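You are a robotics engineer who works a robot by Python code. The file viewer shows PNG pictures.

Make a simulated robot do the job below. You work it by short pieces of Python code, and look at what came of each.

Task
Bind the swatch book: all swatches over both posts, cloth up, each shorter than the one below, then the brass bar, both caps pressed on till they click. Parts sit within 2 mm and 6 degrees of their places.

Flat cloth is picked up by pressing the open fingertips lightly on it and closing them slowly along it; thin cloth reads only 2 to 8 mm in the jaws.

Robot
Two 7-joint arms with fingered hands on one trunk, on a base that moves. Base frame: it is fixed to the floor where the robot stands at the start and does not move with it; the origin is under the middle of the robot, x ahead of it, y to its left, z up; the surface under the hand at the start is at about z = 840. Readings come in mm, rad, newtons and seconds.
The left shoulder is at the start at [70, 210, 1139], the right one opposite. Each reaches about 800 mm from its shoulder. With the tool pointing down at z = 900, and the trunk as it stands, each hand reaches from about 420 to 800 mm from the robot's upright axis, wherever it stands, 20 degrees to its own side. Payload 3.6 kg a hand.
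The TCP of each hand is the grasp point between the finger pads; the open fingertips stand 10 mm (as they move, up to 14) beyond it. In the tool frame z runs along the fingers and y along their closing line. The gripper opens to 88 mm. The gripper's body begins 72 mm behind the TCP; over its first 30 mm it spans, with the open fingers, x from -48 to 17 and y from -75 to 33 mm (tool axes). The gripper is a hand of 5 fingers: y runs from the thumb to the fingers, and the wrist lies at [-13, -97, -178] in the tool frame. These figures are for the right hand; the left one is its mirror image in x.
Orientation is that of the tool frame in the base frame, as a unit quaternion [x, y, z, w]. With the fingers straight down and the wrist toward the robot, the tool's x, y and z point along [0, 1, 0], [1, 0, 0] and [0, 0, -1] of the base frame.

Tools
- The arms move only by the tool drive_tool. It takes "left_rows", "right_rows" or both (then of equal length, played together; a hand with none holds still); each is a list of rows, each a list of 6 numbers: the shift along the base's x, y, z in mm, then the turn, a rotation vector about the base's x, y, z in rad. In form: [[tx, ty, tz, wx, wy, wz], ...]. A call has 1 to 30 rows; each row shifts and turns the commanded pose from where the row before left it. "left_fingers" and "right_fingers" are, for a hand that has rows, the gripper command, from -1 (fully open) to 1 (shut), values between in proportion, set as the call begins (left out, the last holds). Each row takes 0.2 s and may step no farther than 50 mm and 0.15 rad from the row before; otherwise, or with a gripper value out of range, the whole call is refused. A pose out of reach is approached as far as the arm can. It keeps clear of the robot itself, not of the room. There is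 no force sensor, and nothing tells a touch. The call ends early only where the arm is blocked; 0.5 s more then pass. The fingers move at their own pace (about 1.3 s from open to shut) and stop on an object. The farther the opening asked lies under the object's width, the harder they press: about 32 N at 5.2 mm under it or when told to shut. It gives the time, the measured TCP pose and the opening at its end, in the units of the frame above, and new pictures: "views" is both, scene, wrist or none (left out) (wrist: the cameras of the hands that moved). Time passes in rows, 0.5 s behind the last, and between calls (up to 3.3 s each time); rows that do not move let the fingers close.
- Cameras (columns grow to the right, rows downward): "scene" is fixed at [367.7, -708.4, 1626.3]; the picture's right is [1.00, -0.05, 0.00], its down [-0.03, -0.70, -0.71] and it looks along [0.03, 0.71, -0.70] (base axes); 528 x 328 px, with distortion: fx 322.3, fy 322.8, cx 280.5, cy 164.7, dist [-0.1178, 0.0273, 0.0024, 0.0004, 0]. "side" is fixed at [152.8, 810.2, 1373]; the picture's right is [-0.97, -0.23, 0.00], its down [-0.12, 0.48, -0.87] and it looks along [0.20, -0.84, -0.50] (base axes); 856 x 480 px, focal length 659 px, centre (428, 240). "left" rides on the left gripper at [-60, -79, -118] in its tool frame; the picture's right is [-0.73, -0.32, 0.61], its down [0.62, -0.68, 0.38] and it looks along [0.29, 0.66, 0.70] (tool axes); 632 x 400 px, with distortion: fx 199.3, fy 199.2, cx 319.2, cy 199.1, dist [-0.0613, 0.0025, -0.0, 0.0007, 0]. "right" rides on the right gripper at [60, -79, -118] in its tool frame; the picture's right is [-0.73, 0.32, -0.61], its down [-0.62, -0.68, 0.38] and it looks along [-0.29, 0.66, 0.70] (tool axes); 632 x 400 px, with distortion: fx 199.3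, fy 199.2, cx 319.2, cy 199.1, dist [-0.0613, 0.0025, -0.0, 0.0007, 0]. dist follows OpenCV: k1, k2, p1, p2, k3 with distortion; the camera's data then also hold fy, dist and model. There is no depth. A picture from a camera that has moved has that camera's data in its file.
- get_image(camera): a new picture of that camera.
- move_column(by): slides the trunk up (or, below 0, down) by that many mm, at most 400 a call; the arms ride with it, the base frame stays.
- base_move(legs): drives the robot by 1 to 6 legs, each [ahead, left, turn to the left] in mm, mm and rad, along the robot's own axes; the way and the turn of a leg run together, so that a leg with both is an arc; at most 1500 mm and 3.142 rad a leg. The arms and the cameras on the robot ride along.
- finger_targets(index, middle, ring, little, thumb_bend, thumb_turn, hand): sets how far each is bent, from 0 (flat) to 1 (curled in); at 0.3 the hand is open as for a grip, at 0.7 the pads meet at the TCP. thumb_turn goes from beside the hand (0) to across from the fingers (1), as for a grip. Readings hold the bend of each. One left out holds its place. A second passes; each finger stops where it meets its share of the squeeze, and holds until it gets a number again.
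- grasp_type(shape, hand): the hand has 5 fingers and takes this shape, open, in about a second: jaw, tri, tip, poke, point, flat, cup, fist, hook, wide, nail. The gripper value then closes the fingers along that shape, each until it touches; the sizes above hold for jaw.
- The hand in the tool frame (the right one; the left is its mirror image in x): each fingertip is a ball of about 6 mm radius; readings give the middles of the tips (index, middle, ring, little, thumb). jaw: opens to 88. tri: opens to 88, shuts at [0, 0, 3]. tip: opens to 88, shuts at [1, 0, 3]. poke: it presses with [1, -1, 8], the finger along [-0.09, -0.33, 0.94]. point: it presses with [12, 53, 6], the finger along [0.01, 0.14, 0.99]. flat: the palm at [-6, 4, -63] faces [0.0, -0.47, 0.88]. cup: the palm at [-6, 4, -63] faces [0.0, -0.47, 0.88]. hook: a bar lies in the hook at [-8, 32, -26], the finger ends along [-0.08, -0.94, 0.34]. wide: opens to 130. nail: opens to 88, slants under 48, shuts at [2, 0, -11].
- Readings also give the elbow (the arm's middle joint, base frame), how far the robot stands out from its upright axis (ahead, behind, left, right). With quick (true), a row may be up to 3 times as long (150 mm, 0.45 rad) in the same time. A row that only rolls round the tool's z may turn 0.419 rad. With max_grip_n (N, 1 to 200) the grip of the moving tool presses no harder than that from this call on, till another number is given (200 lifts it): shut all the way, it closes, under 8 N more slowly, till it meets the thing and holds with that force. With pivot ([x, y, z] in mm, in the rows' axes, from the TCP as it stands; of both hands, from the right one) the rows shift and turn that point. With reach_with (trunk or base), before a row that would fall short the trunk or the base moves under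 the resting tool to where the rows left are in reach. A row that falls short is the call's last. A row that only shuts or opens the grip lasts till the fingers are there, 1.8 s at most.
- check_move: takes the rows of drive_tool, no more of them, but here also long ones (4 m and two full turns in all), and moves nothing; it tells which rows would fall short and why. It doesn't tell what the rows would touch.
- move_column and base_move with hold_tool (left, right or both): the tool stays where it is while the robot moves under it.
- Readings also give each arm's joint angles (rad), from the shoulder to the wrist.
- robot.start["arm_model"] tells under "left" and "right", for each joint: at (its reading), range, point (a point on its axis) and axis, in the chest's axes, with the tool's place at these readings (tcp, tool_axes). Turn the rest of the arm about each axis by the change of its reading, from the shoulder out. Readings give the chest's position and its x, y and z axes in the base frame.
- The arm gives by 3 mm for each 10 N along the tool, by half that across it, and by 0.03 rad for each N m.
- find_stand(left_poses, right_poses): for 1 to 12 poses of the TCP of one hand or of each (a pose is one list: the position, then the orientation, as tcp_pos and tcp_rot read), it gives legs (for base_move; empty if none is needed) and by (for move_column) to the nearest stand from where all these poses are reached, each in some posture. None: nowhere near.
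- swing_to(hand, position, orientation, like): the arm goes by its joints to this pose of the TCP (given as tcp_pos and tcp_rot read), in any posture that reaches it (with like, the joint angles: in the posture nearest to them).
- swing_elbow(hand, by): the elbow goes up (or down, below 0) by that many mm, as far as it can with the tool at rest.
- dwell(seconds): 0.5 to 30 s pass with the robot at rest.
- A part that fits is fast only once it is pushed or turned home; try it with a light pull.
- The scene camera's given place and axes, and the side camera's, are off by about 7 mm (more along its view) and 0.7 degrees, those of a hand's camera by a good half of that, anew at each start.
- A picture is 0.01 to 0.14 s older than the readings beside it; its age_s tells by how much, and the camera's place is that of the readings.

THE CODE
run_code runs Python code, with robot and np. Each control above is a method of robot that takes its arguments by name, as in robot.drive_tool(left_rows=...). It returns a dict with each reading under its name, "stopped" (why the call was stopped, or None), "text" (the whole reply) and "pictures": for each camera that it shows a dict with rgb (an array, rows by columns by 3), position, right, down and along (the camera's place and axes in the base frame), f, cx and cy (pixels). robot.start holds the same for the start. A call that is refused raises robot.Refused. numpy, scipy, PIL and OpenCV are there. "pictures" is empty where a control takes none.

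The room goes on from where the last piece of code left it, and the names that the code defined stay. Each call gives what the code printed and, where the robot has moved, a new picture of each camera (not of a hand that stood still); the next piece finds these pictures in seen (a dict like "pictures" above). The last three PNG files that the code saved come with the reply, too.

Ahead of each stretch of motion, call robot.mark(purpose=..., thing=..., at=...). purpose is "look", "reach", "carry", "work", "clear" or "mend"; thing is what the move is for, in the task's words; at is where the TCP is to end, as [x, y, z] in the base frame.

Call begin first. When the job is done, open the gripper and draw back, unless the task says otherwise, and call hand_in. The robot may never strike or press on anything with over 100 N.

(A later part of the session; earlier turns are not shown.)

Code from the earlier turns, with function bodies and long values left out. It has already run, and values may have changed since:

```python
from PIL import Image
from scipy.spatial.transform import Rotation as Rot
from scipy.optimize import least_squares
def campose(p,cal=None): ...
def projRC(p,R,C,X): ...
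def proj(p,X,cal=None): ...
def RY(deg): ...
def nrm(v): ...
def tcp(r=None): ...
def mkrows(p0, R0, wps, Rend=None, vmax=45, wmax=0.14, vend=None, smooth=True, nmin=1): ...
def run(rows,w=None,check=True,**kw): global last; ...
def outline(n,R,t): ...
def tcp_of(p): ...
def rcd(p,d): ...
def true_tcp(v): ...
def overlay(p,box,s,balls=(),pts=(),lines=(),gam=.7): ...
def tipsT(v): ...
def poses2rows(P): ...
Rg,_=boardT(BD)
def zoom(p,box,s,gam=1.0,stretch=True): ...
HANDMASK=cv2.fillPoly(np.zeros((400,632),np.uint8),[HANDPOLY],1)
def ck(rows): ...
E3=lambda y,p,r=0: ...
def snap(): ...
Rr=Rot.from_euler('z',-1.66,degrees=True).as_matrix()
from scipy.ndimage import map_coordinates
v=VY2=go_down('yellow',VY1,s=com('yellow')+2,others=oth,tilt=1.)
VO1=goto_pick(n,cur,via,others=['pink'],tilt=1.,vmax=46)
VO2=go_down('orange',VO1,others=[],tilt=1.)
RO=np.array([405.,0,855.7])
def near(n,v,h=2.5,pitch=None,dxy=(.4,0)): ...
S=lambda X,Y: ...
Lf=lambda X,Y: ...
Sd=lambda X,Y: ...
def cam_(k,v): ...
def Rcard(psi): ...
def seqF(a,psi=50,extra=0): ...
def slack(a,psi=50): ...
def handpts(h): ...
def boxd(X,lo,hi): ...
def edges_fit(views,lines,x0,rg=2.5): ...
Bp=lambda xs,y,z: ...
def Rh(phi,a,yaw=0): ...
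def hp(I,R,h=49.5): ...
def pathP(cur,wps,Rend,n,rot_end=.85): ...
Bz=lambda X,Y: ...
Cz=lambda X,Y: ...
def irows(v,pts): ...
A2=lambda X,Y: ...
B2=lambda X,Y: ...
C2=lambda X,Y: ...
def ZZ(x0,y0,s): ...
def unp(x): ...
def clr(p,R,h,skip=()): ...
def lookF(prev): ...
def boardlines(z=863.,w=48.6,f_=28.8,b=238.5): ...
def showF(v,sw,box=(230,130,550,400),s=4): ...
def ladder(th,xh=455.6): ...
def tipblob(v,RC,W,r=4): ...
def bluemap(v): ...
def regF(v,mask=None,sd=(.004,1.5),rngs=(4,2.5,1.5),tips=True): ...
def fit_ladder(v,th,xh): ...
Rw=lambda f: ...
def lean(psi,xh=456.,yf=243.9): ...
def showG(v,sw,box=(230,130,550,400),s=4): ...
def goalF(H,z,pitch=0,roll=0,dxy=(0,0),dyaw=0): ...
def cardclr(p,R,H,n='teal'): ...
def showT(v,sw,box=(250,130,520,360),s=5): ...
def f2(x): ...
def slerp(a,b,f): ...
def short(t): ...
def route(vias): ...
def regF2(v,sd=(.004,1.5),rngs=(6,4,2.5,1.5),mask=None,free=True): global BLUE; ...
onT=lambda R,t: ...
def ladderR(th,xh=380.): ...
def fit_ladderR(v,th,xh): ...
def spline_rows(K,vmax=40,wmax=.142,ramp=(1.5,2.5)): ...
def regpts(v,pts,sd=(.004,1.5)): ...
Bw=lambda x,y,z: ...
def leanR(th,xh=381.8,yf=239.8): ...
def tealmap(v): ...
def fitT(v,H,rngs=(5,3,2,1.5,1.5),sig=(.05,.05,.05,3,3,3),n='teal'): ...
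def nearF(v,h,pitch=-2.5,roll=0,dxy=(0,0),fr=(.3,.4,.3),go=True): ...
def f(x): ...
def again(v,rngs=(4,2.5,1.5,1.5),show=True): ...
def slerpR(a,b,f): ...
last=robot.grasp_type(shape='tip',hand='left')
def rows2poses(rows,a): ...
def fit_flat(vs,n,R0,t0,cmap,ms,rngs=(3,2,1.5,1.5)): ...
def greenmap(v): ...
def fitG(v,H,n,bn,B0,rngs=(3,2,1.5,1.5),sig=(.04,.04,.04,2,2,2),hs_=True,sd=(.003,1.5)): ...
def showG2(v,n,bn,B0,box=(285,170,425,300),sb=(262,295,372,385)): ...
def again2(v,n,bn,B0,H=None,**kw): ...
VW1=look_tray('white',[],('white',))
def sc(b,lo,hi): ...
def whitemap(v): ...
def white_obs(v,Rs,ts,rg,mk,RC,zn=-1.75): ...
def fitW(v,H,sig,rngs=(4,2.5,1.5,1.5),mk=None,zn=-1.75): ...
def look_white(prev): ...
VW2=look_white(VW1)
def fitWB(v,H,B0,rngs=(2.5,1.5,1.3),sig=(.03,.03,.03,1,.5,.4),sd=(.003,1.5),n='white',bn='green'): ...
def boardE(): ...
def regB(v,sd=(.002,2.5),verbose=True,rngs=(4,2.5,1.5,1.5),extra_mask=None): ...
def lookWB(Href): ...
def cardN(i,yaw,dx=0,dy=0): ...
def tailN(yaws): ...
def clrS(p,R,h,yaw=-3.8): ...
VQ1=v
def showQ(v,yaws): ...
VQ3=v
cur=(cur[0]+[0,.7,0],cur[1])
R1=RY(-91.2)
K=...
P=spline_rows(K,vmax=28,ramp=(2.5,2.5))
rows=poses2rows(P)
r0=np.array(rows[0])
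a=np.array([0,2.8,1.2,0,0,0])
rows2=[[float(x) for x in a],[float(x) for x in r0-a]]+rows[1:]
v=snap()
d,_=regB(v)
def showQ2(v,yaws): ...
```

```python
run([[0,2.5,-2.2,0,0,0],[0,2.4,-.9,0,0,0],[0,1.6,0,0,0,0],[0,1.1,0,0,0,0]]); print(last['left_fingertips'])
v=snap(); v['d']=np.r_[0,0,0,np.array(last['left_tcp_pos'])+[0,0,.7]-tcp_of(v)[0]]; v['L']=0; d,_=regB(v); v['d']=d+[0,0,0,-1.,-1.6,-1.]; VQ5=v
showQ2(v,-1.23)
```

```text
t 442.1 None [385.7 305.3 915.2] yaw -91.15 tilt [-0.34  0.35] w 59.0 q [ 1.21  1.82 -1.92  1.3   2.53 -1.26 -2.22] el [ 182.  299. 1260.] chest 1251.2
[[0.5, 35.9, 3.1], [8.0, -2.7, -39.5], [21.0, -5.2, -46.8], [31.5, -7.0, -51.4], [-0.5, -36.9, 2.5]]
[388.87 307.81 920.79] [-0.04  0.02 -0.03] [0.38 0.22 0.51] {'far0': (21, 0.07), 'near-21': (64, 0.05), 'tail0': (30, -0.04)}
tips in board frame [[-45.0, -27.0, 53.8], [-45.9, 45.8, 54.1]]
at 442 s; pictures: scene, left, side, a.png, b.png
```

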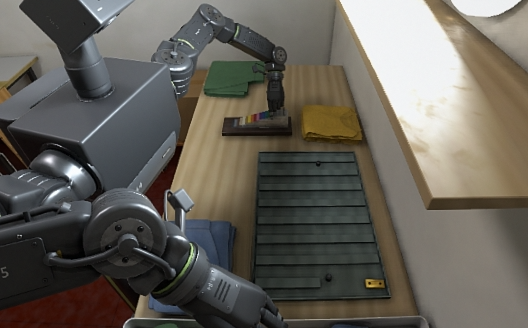

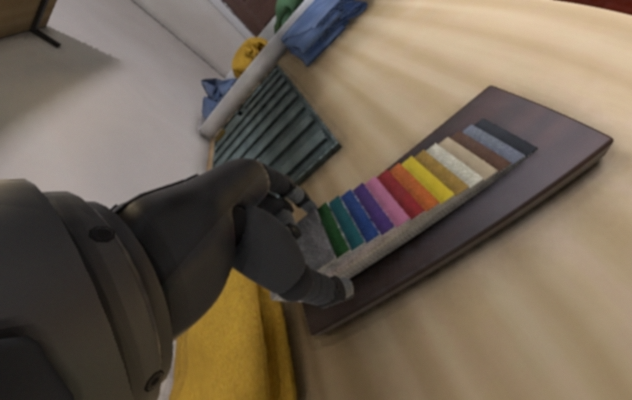

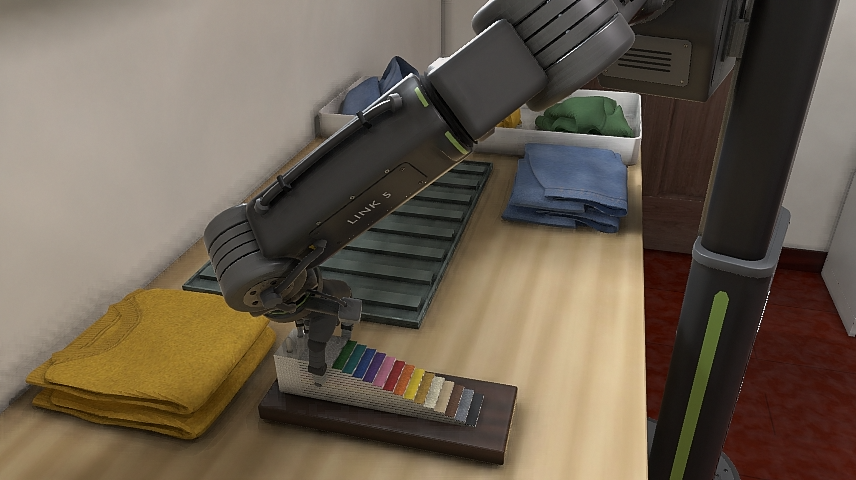

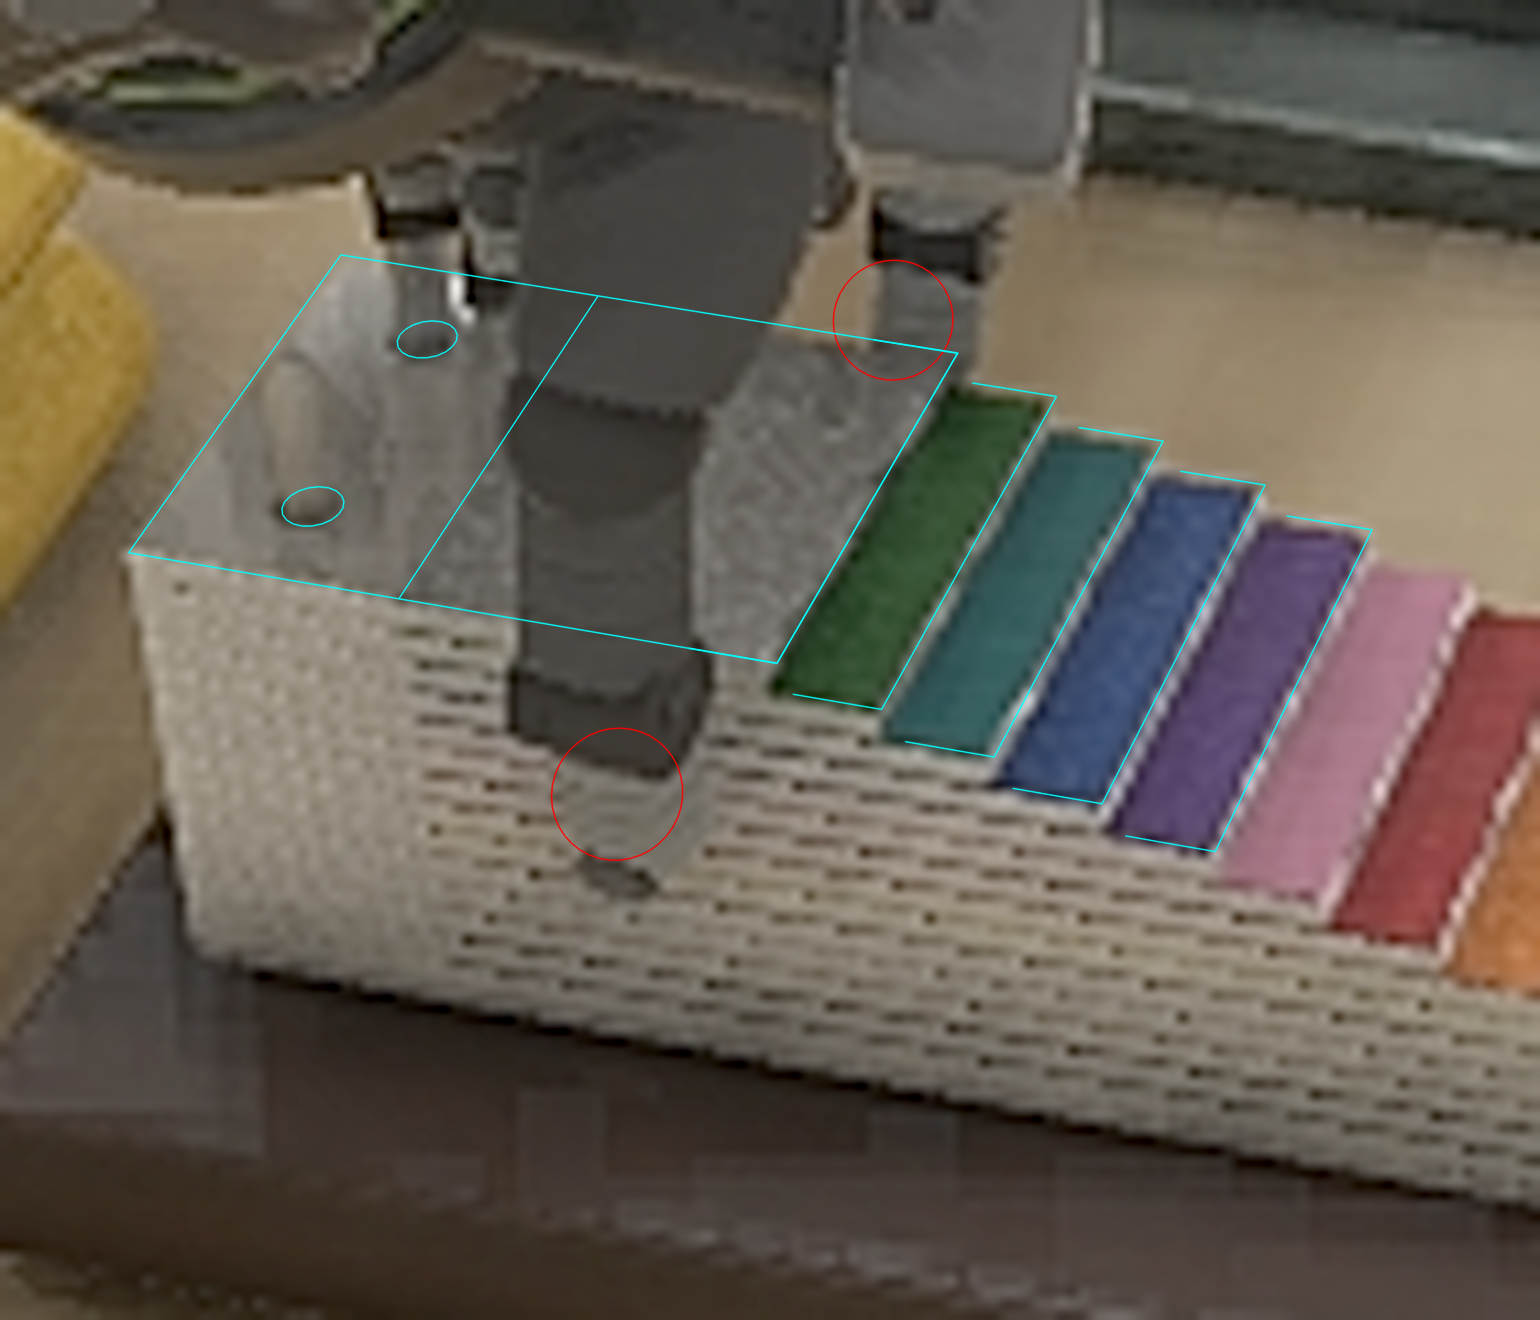

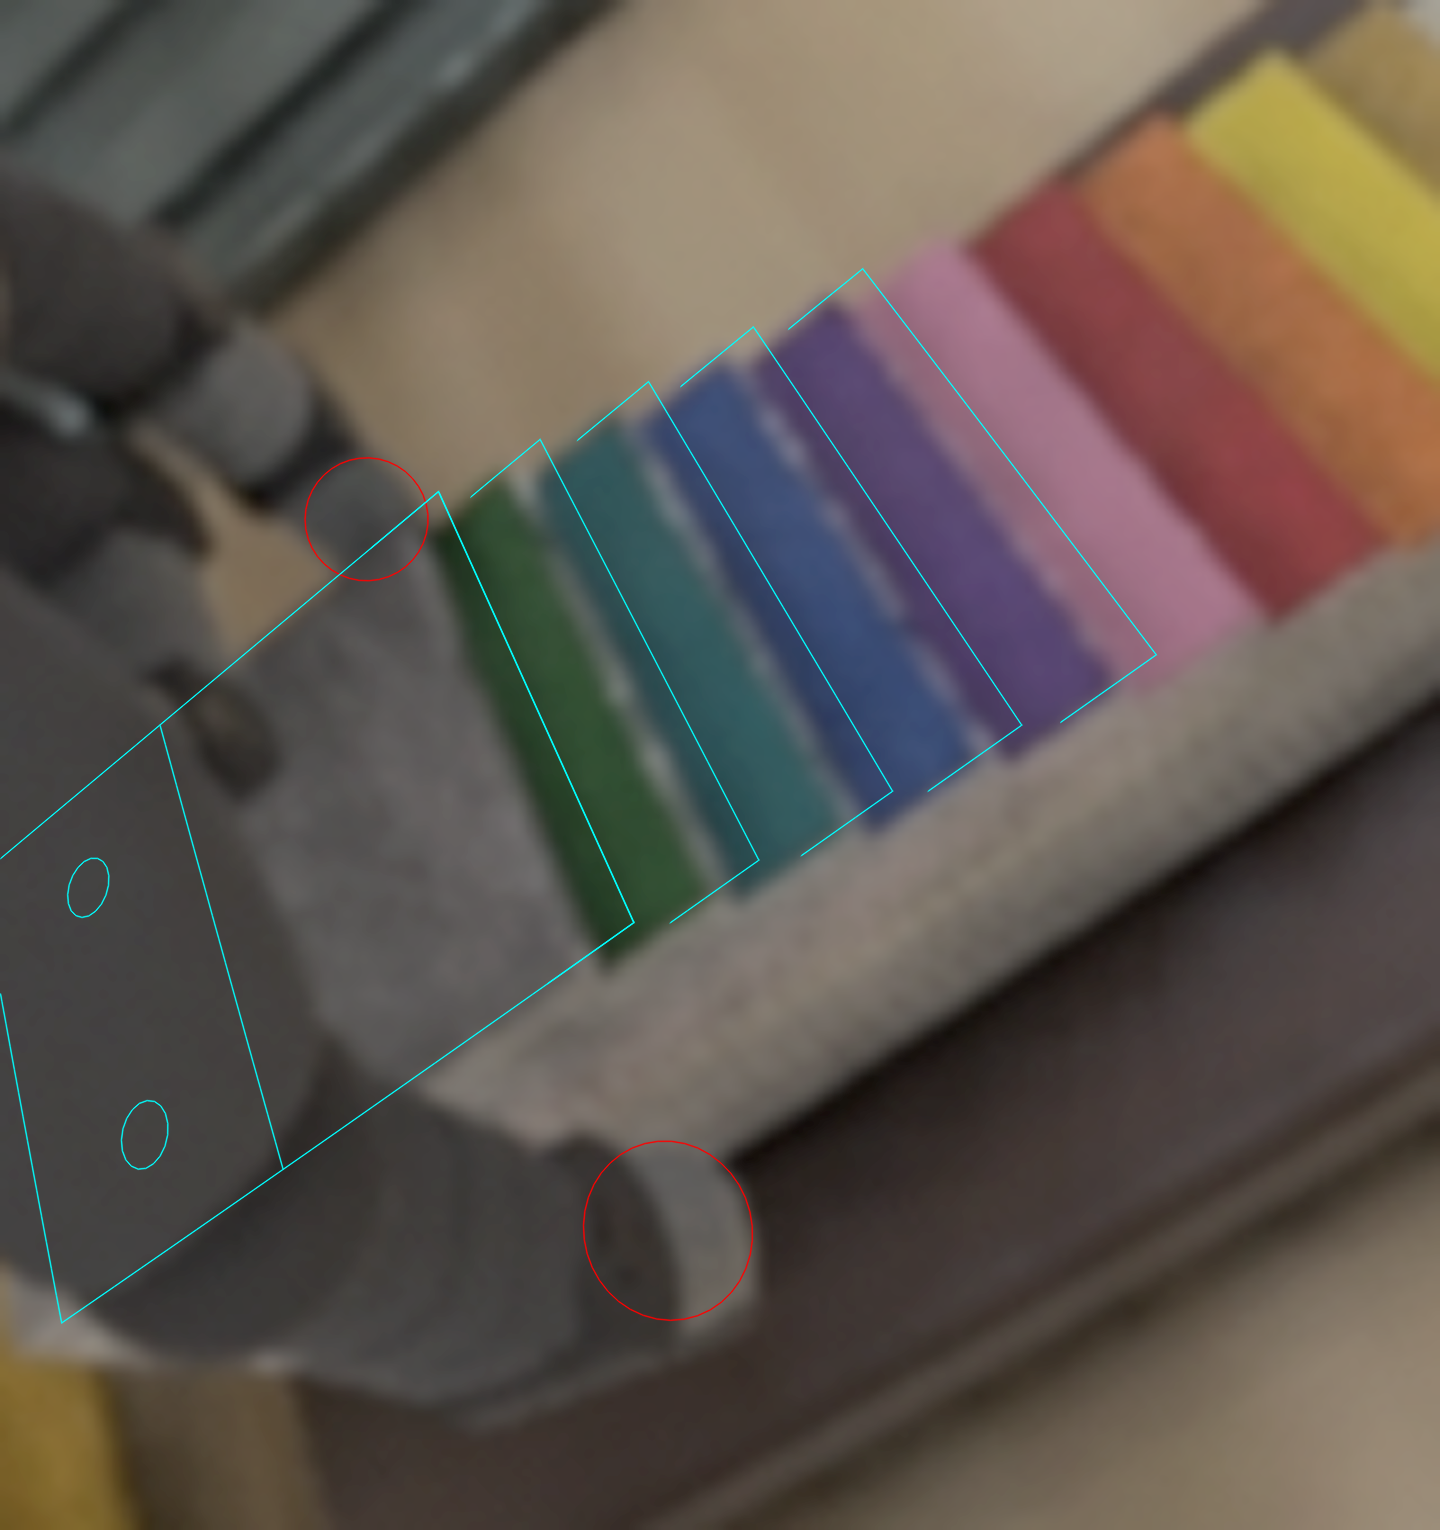

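```python
Bc=np.array([631.8,-361.1,852.])
L_=[]
for k,x in list(globals().items()):
    if isinstance(x,dict) and x.get('name')=='left' and 'avg' in x and k.startswith('V'):
        RC=rcd(x,x.get('d',np.zeros(6))); q=(Bc-RC[1])@RC[0]
        if q[2]>30:
            u=projRC(x,*RC,Bc)
            if 10<u[0]<620 and 10<u[1]<390 and not HANDMASK[int(u[1]),int(u[0])]: L_.append((round(float(np.linalg.norm(q))),k,u.round().tolist(),RC[1].round().tolist()))
for a in sorted(L_)[:14]: print(a)
ims=[]
for _,k,u,_ in sorted(L_)[:12:2]:
    x=globals()[k]; ims.append(zoom(x,(int(u[0])-30,int(u[1])-30,int(u[0])+30,int(u[1])+30),9,.6))
Image.fromarray(np.vstack([np.hstack(ims[:3]),np.hstack(ims[3:6])])).save('a.png')
Image.fromarray(zoom(VQ5['vs'],(310,138,410,180),15,.6)).save('b.png')
```

```text
(317, 'VO2', [184.0, 339.0], [355.0, -268.0, 977.0])
(317, 'VO3', [184.0, 339.0], [356.0, -268.0, 977.0])
(319, 'VW2', [276.0, 133.0], [567.0, -73.0, 974.0])
(319, 'VW3', [275.0, 133.0], [567.0, -73.0, 974.0])
(323, 'VO1', [195.0, 337.0], [355.0, -268.0, 990.0])
(323, 'VW1', [279.0, 142.0], [563.0, -76.0, 988.0])
(383, 'VY2', [252.0, 136.0], [526.0, -14.0, 976.0])
(383, 'VY3', [252.0, 136.0], [526.0, -15.0, 976.0])
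(389, 'VY1', [254.0, 142.0], [531.0, -12.0, 993.0])
(437, 'VB2', [259.0, 110.0], [554.0, 52.0, 974.0])
(437, 'VB3', [259.0, 110.0], [554.0, 51.0, 974.0])
(442, 'VB1', [265.0, 116.0], [548.0, 52.0, 984.0])
(446, 'VR23', [74.0, 94.0], [493.0, 31.0, 1013.0])
(448, 'VR21', [86.0, 91.0], [486.0, 24.0, 1029.0])
at 442 s; pictures: a.png, b.png
```

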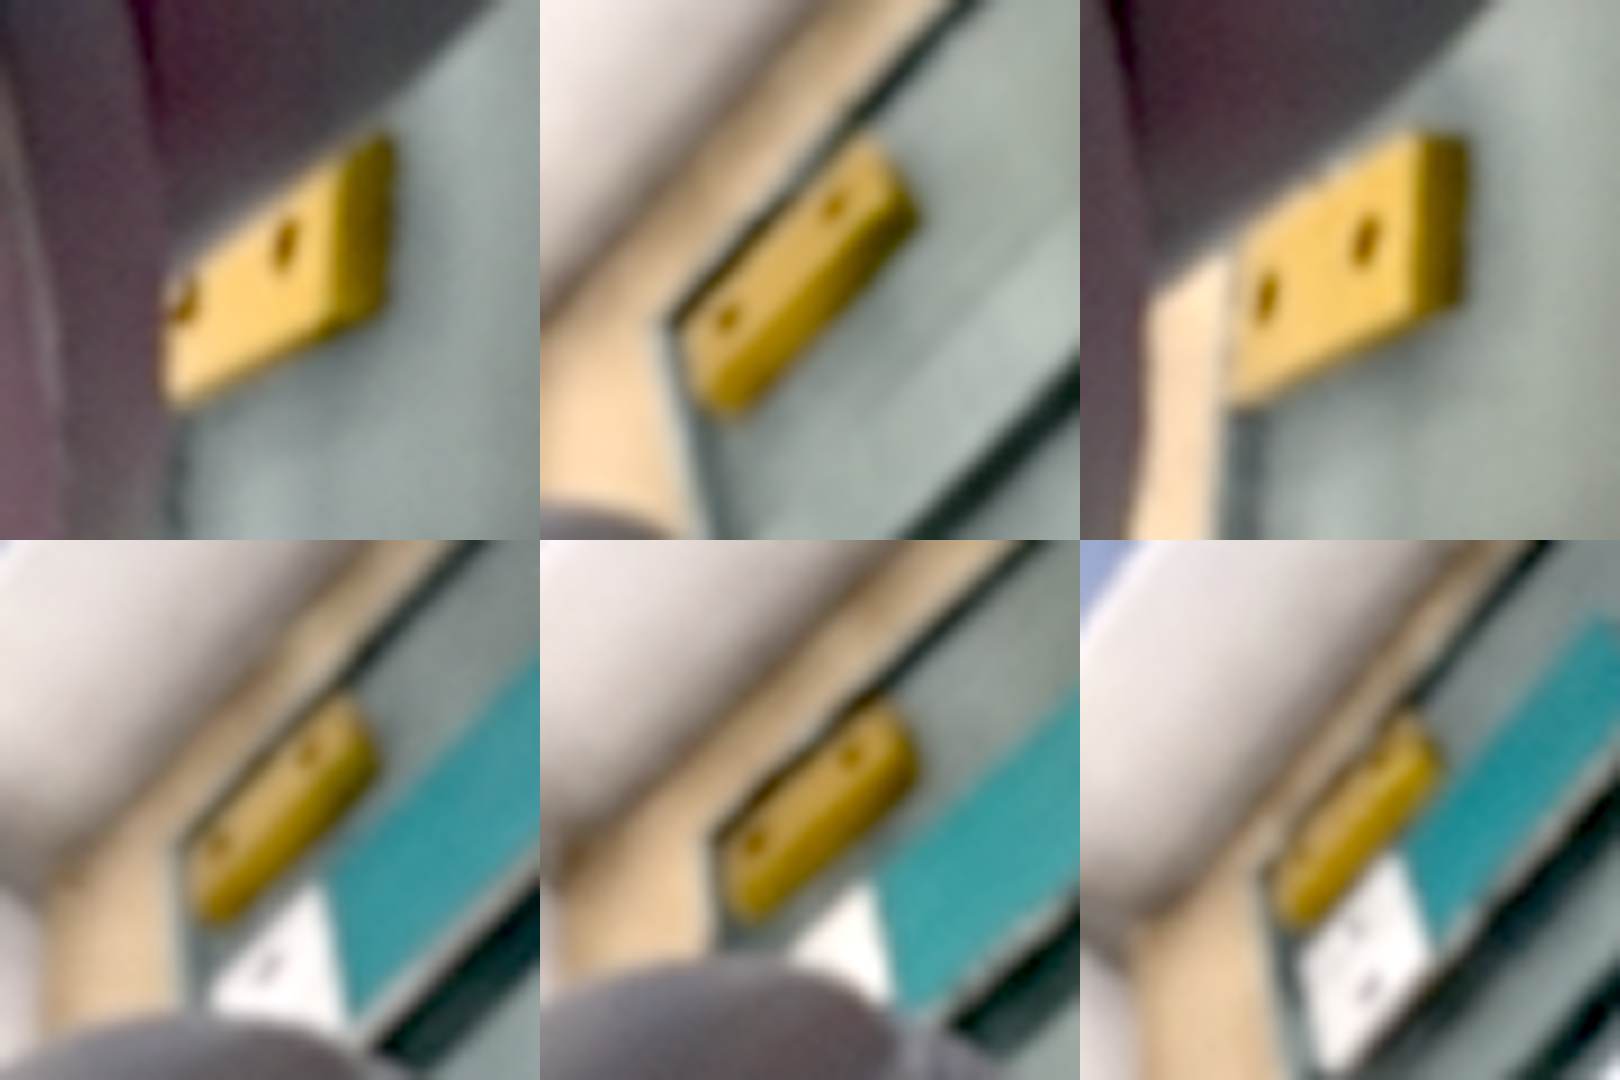

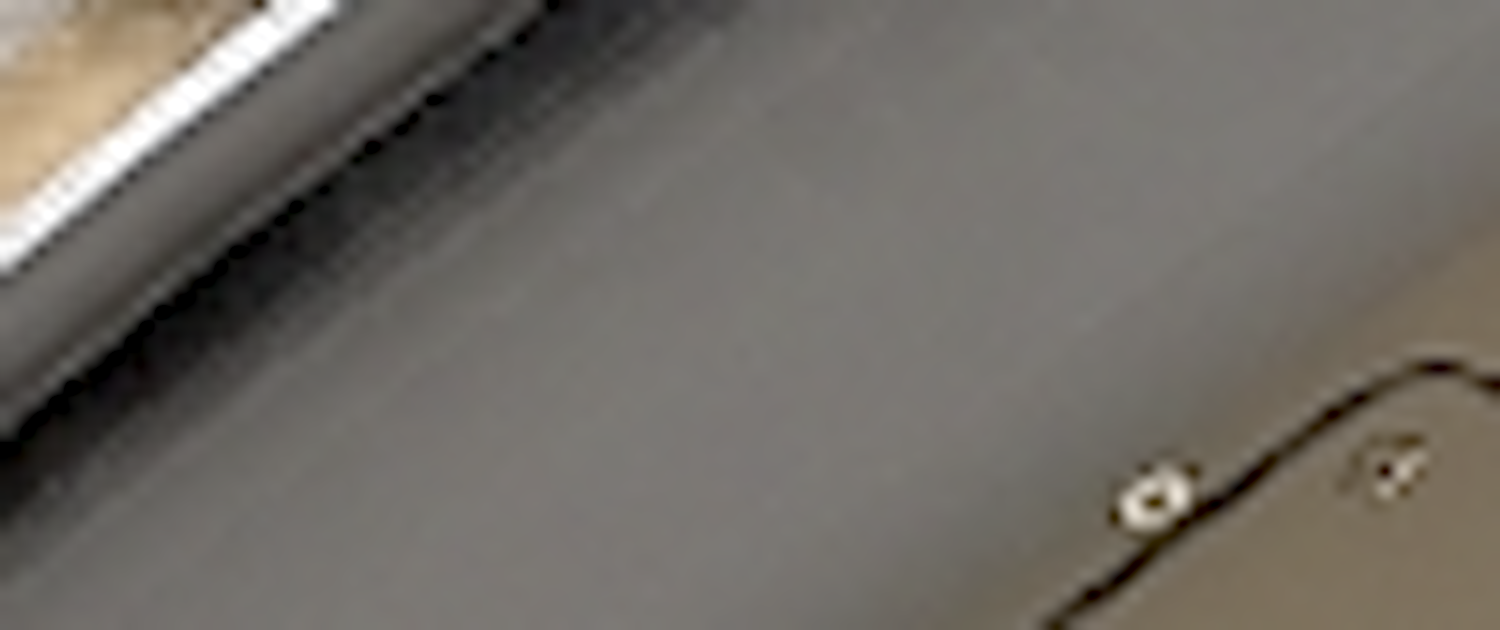

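```python
def yelmap(v):
    q=dict(v); a=v['avg']; b=np.clip(((a[...,0]+a[...,1])/2-a[...,2])/(a.sum(-1)+15)*500+40,0,255); q['avg']=np.repeat(b[...,None],3,-1); return q
def bar_edges(dm):
    L,W,T=dm; c=np.array([[-L/2,-W/2],[L/2,-W/2],[L/2,W/2],[-L/2,W/2]]); N=[np.array(n_,float) for n_ in ([0,-1,0],[1,0,0],[0,1,0],[-1,0,0])]; Z=np.array([0,0,1.]); E=[]
    for i in range(4):
        a,b=c[i],c[(i+1)%4]
        E.append((np.r_[a,0],np.r_[b,0],Z,N[i],'t%d'%i)); E.append((np.r_[a,-T],np.r_[b,-T],-Z,N[i],'b%d'%i)); E.append((np.r_[b,0],np.r_[b,-T],N[i],N[(i+1)%4],'v%d'%i))
    return E
def bar_lines(R,t,dm,hr=3.15):
    ln=[np.linspace(a,b,6)@R.T+t for a,b,_,_,_ in bar_edges(dm)]; an=np.linspace(0,2*np.pi,25)
    return ln+[np.c_[sx*13.45+hr*np.cos(an),hr*np.sin(an),0*an]@R.T+t for sx in (-1,1)]
def sample_edge(im,u,n,rg,mincon,mk=None):
    s=np.arange(-rg-2,rg+2.01,.25); tg=np.array([-n[1],n[0]]); P=u+s[:,None]*n
    if P.min()<2 or P[:,0].max()>im.shape[1]-3 or P[:,1].max()>im.shape[0]-3: return None
    if mk is not None and mk[P[4:-4,1].astype(int),P[4:-4,0].astype(int)].any(): return None
    V=np.mean([np.stack([map_coordinates(im[...,c],[P[:,1]+k*tg[1],P[:,0]+k*tg[0]],order=1) for c in range(im.shape[2])],-1) for k in (-.7,0,.7)],0)
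    dv=V[4:]-V[:-4]; g=np.linalg.norm(dv,axis=1); sg=s[2:-2]; pk=np.where((g[1:-1]>=g[:-2])&(g[1:-1]>g[2:])&(np.abs(sg[1:-1])<=rg))[0]+1
    if not len(pk): return None
    k=pk[g[pk].argmax()]
    if g[k]*2<mincon: return None
    gp=np.clip(dv@dv[k]/g[k],0,None); lo,hi=max(k-5,0),min(k+6,len(g)); ww=np.clip(gp[lo:hi]-.5*g[k],0,None)
    return u+n*(ww*sg[lo:hi]).sum()/ww.sum()
def bar_obs(v,RC,R,t,dm,rg,mk=None,mincon=14):
    im=v['avg']; C=(RC[1]-t)@R; O=[]
    for ie,(a,b,n1,n2,nm) in enumerate(bar_edges(dm)):
        m=(a+b)/2; f1=(C-m)@n1>0; f2=(C-m)@n2>0
        if not(f1 or f2): continue
        ua,ub=projRC(v,*RC,np.array([a,b])@R.T+t); ln=np.linalg.norm(ub-ua); 
        if ln<5: continue
        for f in np.arange(2.2,ln-2.1,1.5)/ln:
            X=a+(b-a)*f; u=projRC(v,*RC,R@X+t); tg=nrm(projRC(v,*RC,R@(X+(b-a)*.02)+t)-u); n=np.array([tg[1],-tg[0]]); n*=np.sign((projRC(v,*RC,R@(X+n1+n2)+t)-u)@n)
            e=sample_edge(im,u,n,rg,mincon,mk)
            if e is not None: O.append((ie,f,e,n,f1 and f2))
    return O
def bar_res(v,RC,R,t,dm,O):
    if not O: return np.zeros(0)
    E=bar_edges(dm); X=np.array([E[ie][0]+(E[ie][1]-E[ie][0])*f for ie,f,_,_,_ in O]); return ((projRC(v,*RC,X@R.T+t)-np.array([o[2] for o in O]))*np.array([o[3] for o in O])).sum(1)
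vsb=VQ1['vs']; vcb=VQ1['vc']; VS=[VO1,VO2,VW1,VW2,VY2,vsb,vcb]; RCs=[rcd(v,v['d']) if v['name']=='left' else campose(v) for v in VS]
x=np.r_[631.8,-361.1,856,np.radians(-5.5),48,22,8.3,np.zeros(2*len(VS))]; x0=x.copy(); sg=np.r_[3,3,1.5,.05,3,3,1.5,np.full(2*len(VS),.5)]
def sh_(v,RC,x,i): return (RC[0],RC[1]+(RC[0][:,0]*x[7+2*i]+RC[0][:,1]*x[8+2*i])*(2 if v['name']=='left' else 4))
for rg in (2.5,1.8,1.3,1.3):
    R=E3(np.degrees(x[3]),0,0); Os=[bar_obs(v,sh_(v,RC,x,i),R,x[:3],x[4:7],rg,HANDMASK if v['name']=='left' else None) for i,(v,RC) in enumerate(zip(VS,RCs))]
    def f(x):
        R=E3(np.degrees(x[3]),0,0); r=np.concatenate([bar_res(v,sh_(v,RC,x,i),R,x[:3],x[4:7],O) for i,(v,RC,O) in enumerate(zip(VS,RCs,Os))])/.4; return np.r_[(x-x0)/sg,np.sign(r)*np.sqrt(np.log1p(r**2))]
    x=least_squares(f,x,x_scale=sg).x
print(x[:3],np.degrees(x[3]),x[4:7],x[7:].round(1),[len(o) for o in Os]); BAR=(E3(np.degrees(x[3]),0,0),x[:3].copy()); DM=x[4:7].copy()
ims=[]
for i in (0,3,5,6):
    v=VS[i]; u=proj(v,BAR[1]) if v['name']!='left' else projRC(v,*RCs[i],BAR[1]); ims.append(overlay(v,(int(u[0])-35,int(u[1])-28,int(u[0])+35,int(u[1])+28),11,lines=bar_lines(*BAR,DM)))
Image.fromarray(np.vstack([np.hstack(ims[:2]),np.hstack(ims[2:])])).save('a.png')
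```

```text
[ 632.21 -362.53  855.72] -4.962441896155619 [47.02 23.92  8.42] [ 0.3  0.3  0.   0.2  0.1  0.2  0.5 -0.3 -0.8 -0.2 -0.  -0.1  0.1  0.4] [45, 31, 62, 64, 42, 42, 42]
at 442 s; pictures: a.png
```

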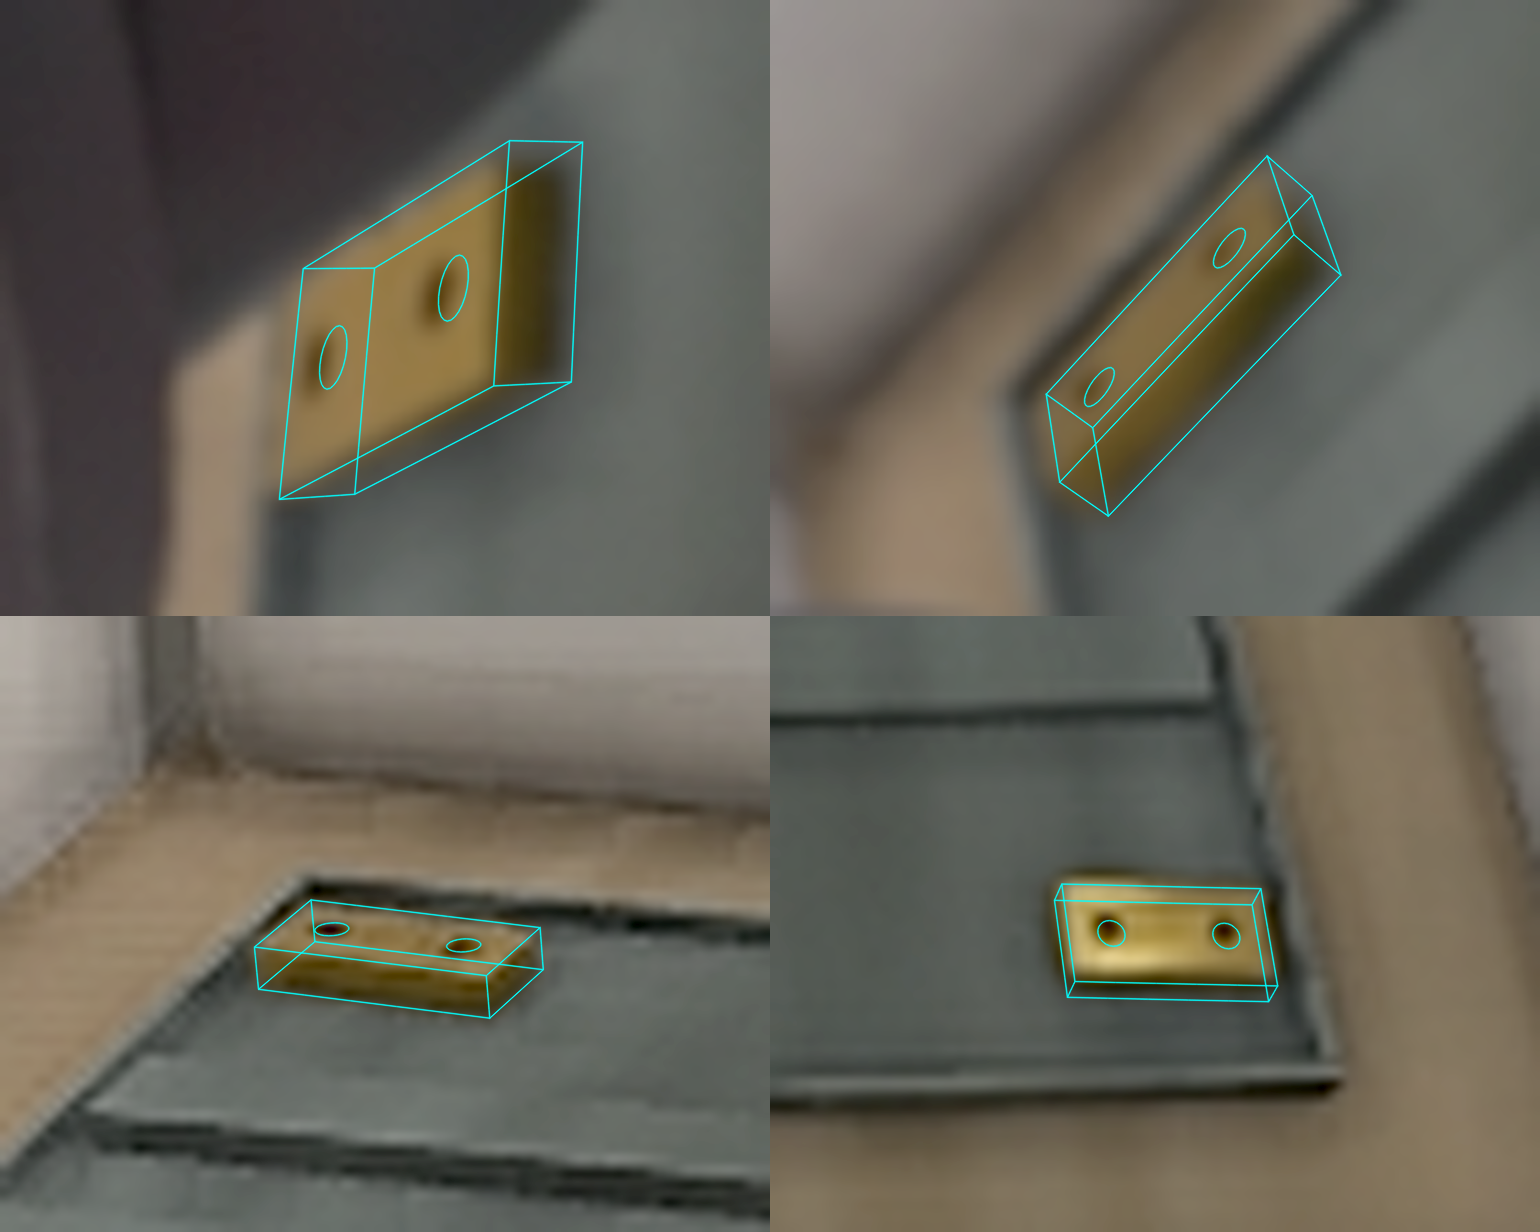

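```python
p,R=tcp(); cur=(np.array(p,float)+[0,-.6,.8],R); print(cur[0])
G=np.array([632.2,-362.3,857.]); Rb=RY(-95.)
way=[(385.5,302.5,921,-91.2),(387,297,942,-91.2),(410,235,958,-91.5),(520,-60,945,-93),(615,-320,905,-94.7),(G[0],G[1],880,-95.)]
rows=mkrows(cur[0],cur[1],way,Rend=Rb,vmax=47); print(len(rows),short(ck(rows+[[0,0,-25,0,0,0]])))
Pp=rows2poses(rows,cur); print([(p.round().tolist(),clr(p,R,36)[0]) for p,R in Pp[:7]])
# onward: carry to the posts at yaw 0
gp=(np.array([433.3,296.,953.]),RY(-1.2))
r2=mkrows(G,Rb,[(632,-360,880,-95),(600,-250,940,-80),(520,0,965,-45),(445,240,962,-8),(*gp[0],-1.2)],Rend=gp[1],vmax=45)
def longck(rows):
    P=rows2poses(rows,cur); idx=np.unique(np.r_[np.linspace(0,len(P)-1,30).round().astype(int)]); return short(ck(poses2rows([P[i] for i in idx])))
print(len(r2),longck(rows+[[0,0,-23,0,0,0]]+r2+[[0,0,-28,0,0,0]]))
```

```text
[385.7 304.7 916. ]
18 left hand would fall short: row 18, 19 (row 18: the arm is stretched; short by 11.0 mm and
[([386.0, 305.0, 916.0], ('index-stack', -2.8)), ([386.0, 300.0, 934.0], ('index-stack', 10.7)), ([395.0, 273.0, 953.0], ('thumb-stack', 27.5)), ([412.0, 231.0, 958.0], ('thumb-post', 25.9)), ([428.0, 188.0, 958.0], ('thumb-post', 54.5)), ([444.0, 145.0, 956.0], ('thumb-shirt', 70.6)), ([460.0, 102.0, 955.0], ('thumb-shirt', 79.2))]
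19 left hand would fall short: row 14, 15 (row 14: the arm is stretched; short by 27.0 mm and
at 442 s; pictures: scene, side
```

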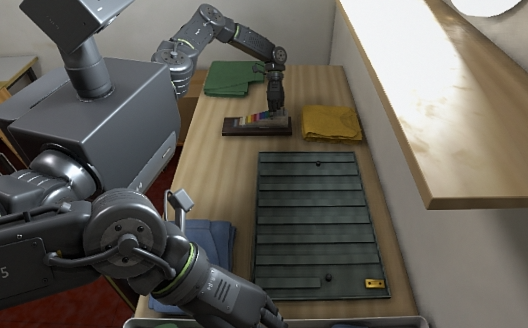

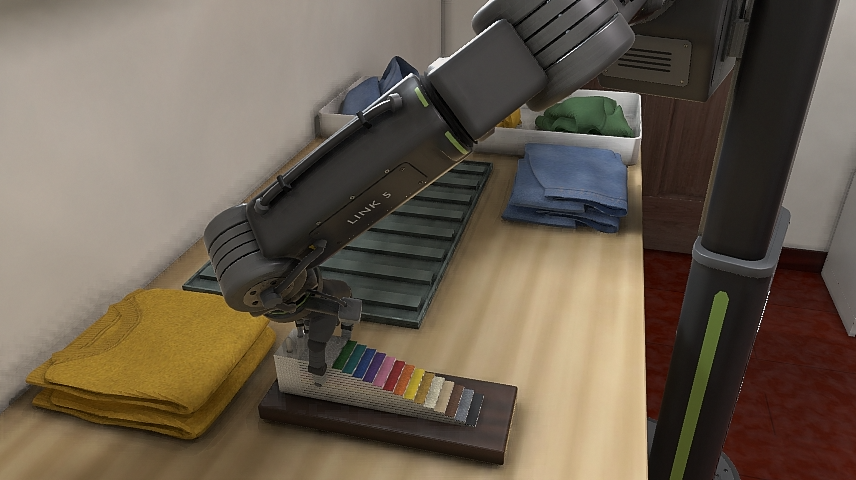

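```python
print(robot.check_move(left_rows=rows+[[0,0,-24,0,0,0]])['text'][:900])
q=Rot.from_matrix(Rb).as_quat().tolist()
r=robot.find_stand(left_poses=[[632.2,-362.3,856.]+q]); print(r['text'][:400])
print(last['chest position'],last['trunk travel left (down, up)'])
def trayl(z,x1,y0):
    P=np.array([[x1-200,y0,0],[x1,y0,0],[x1,y0+200,0]])@Rr.T+[RO[0],RO[1],z]; return [np.linspace(a,b,20) for a,b in zip(P[:-1],P[1:])]
print(RO,np.degrees(np.arctan2(Rr[1,0],Rr[0,0])),((BAR[1]+BAR[0]@[24,0,0]-RO)@Rr))
Image.fromarray(np.hstack([zoom(vcb,(355,262,400,305),20,.6),zoom(vsb,(312,140,357,183),20,.6)])).save('a.png')
Image.fromarray(np.hstack([zoom(VW2,(245,110,305,170),14,.6),zoom(VO1,(165,310,225,370),14,.6)])).save('b.png')
```

```text
left hand would fall short: row 18, 19 (row 18: the arm is stretched; short by 11.0 mm and 0.0 rad; the last pose is in reach with the trunk moved by -50.0 mm; with reach_with the robot looks for a place from which the rows are in reach)
left fingertips at the last pose, as now bent (base frame): [[629.0, -397.0, 852.0], [641.0, -359.0, 895.0], [654.0, -358.0, 902.0], [664.0, -357.0, 907.0], [636.0, -325.0, 853.0]]
legs: [[0.0, -150.0, 0.0], [0.0, 0.0, -0.524]]
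by: -100.0
[6.2, -184.2, 1251.2] [-785.0, 155.0]
[405.    0.  855.7] -1.66 [ 261.58 -357.18    0.02]
at 442 s; pictures: scene, side, a.png, b.png
```

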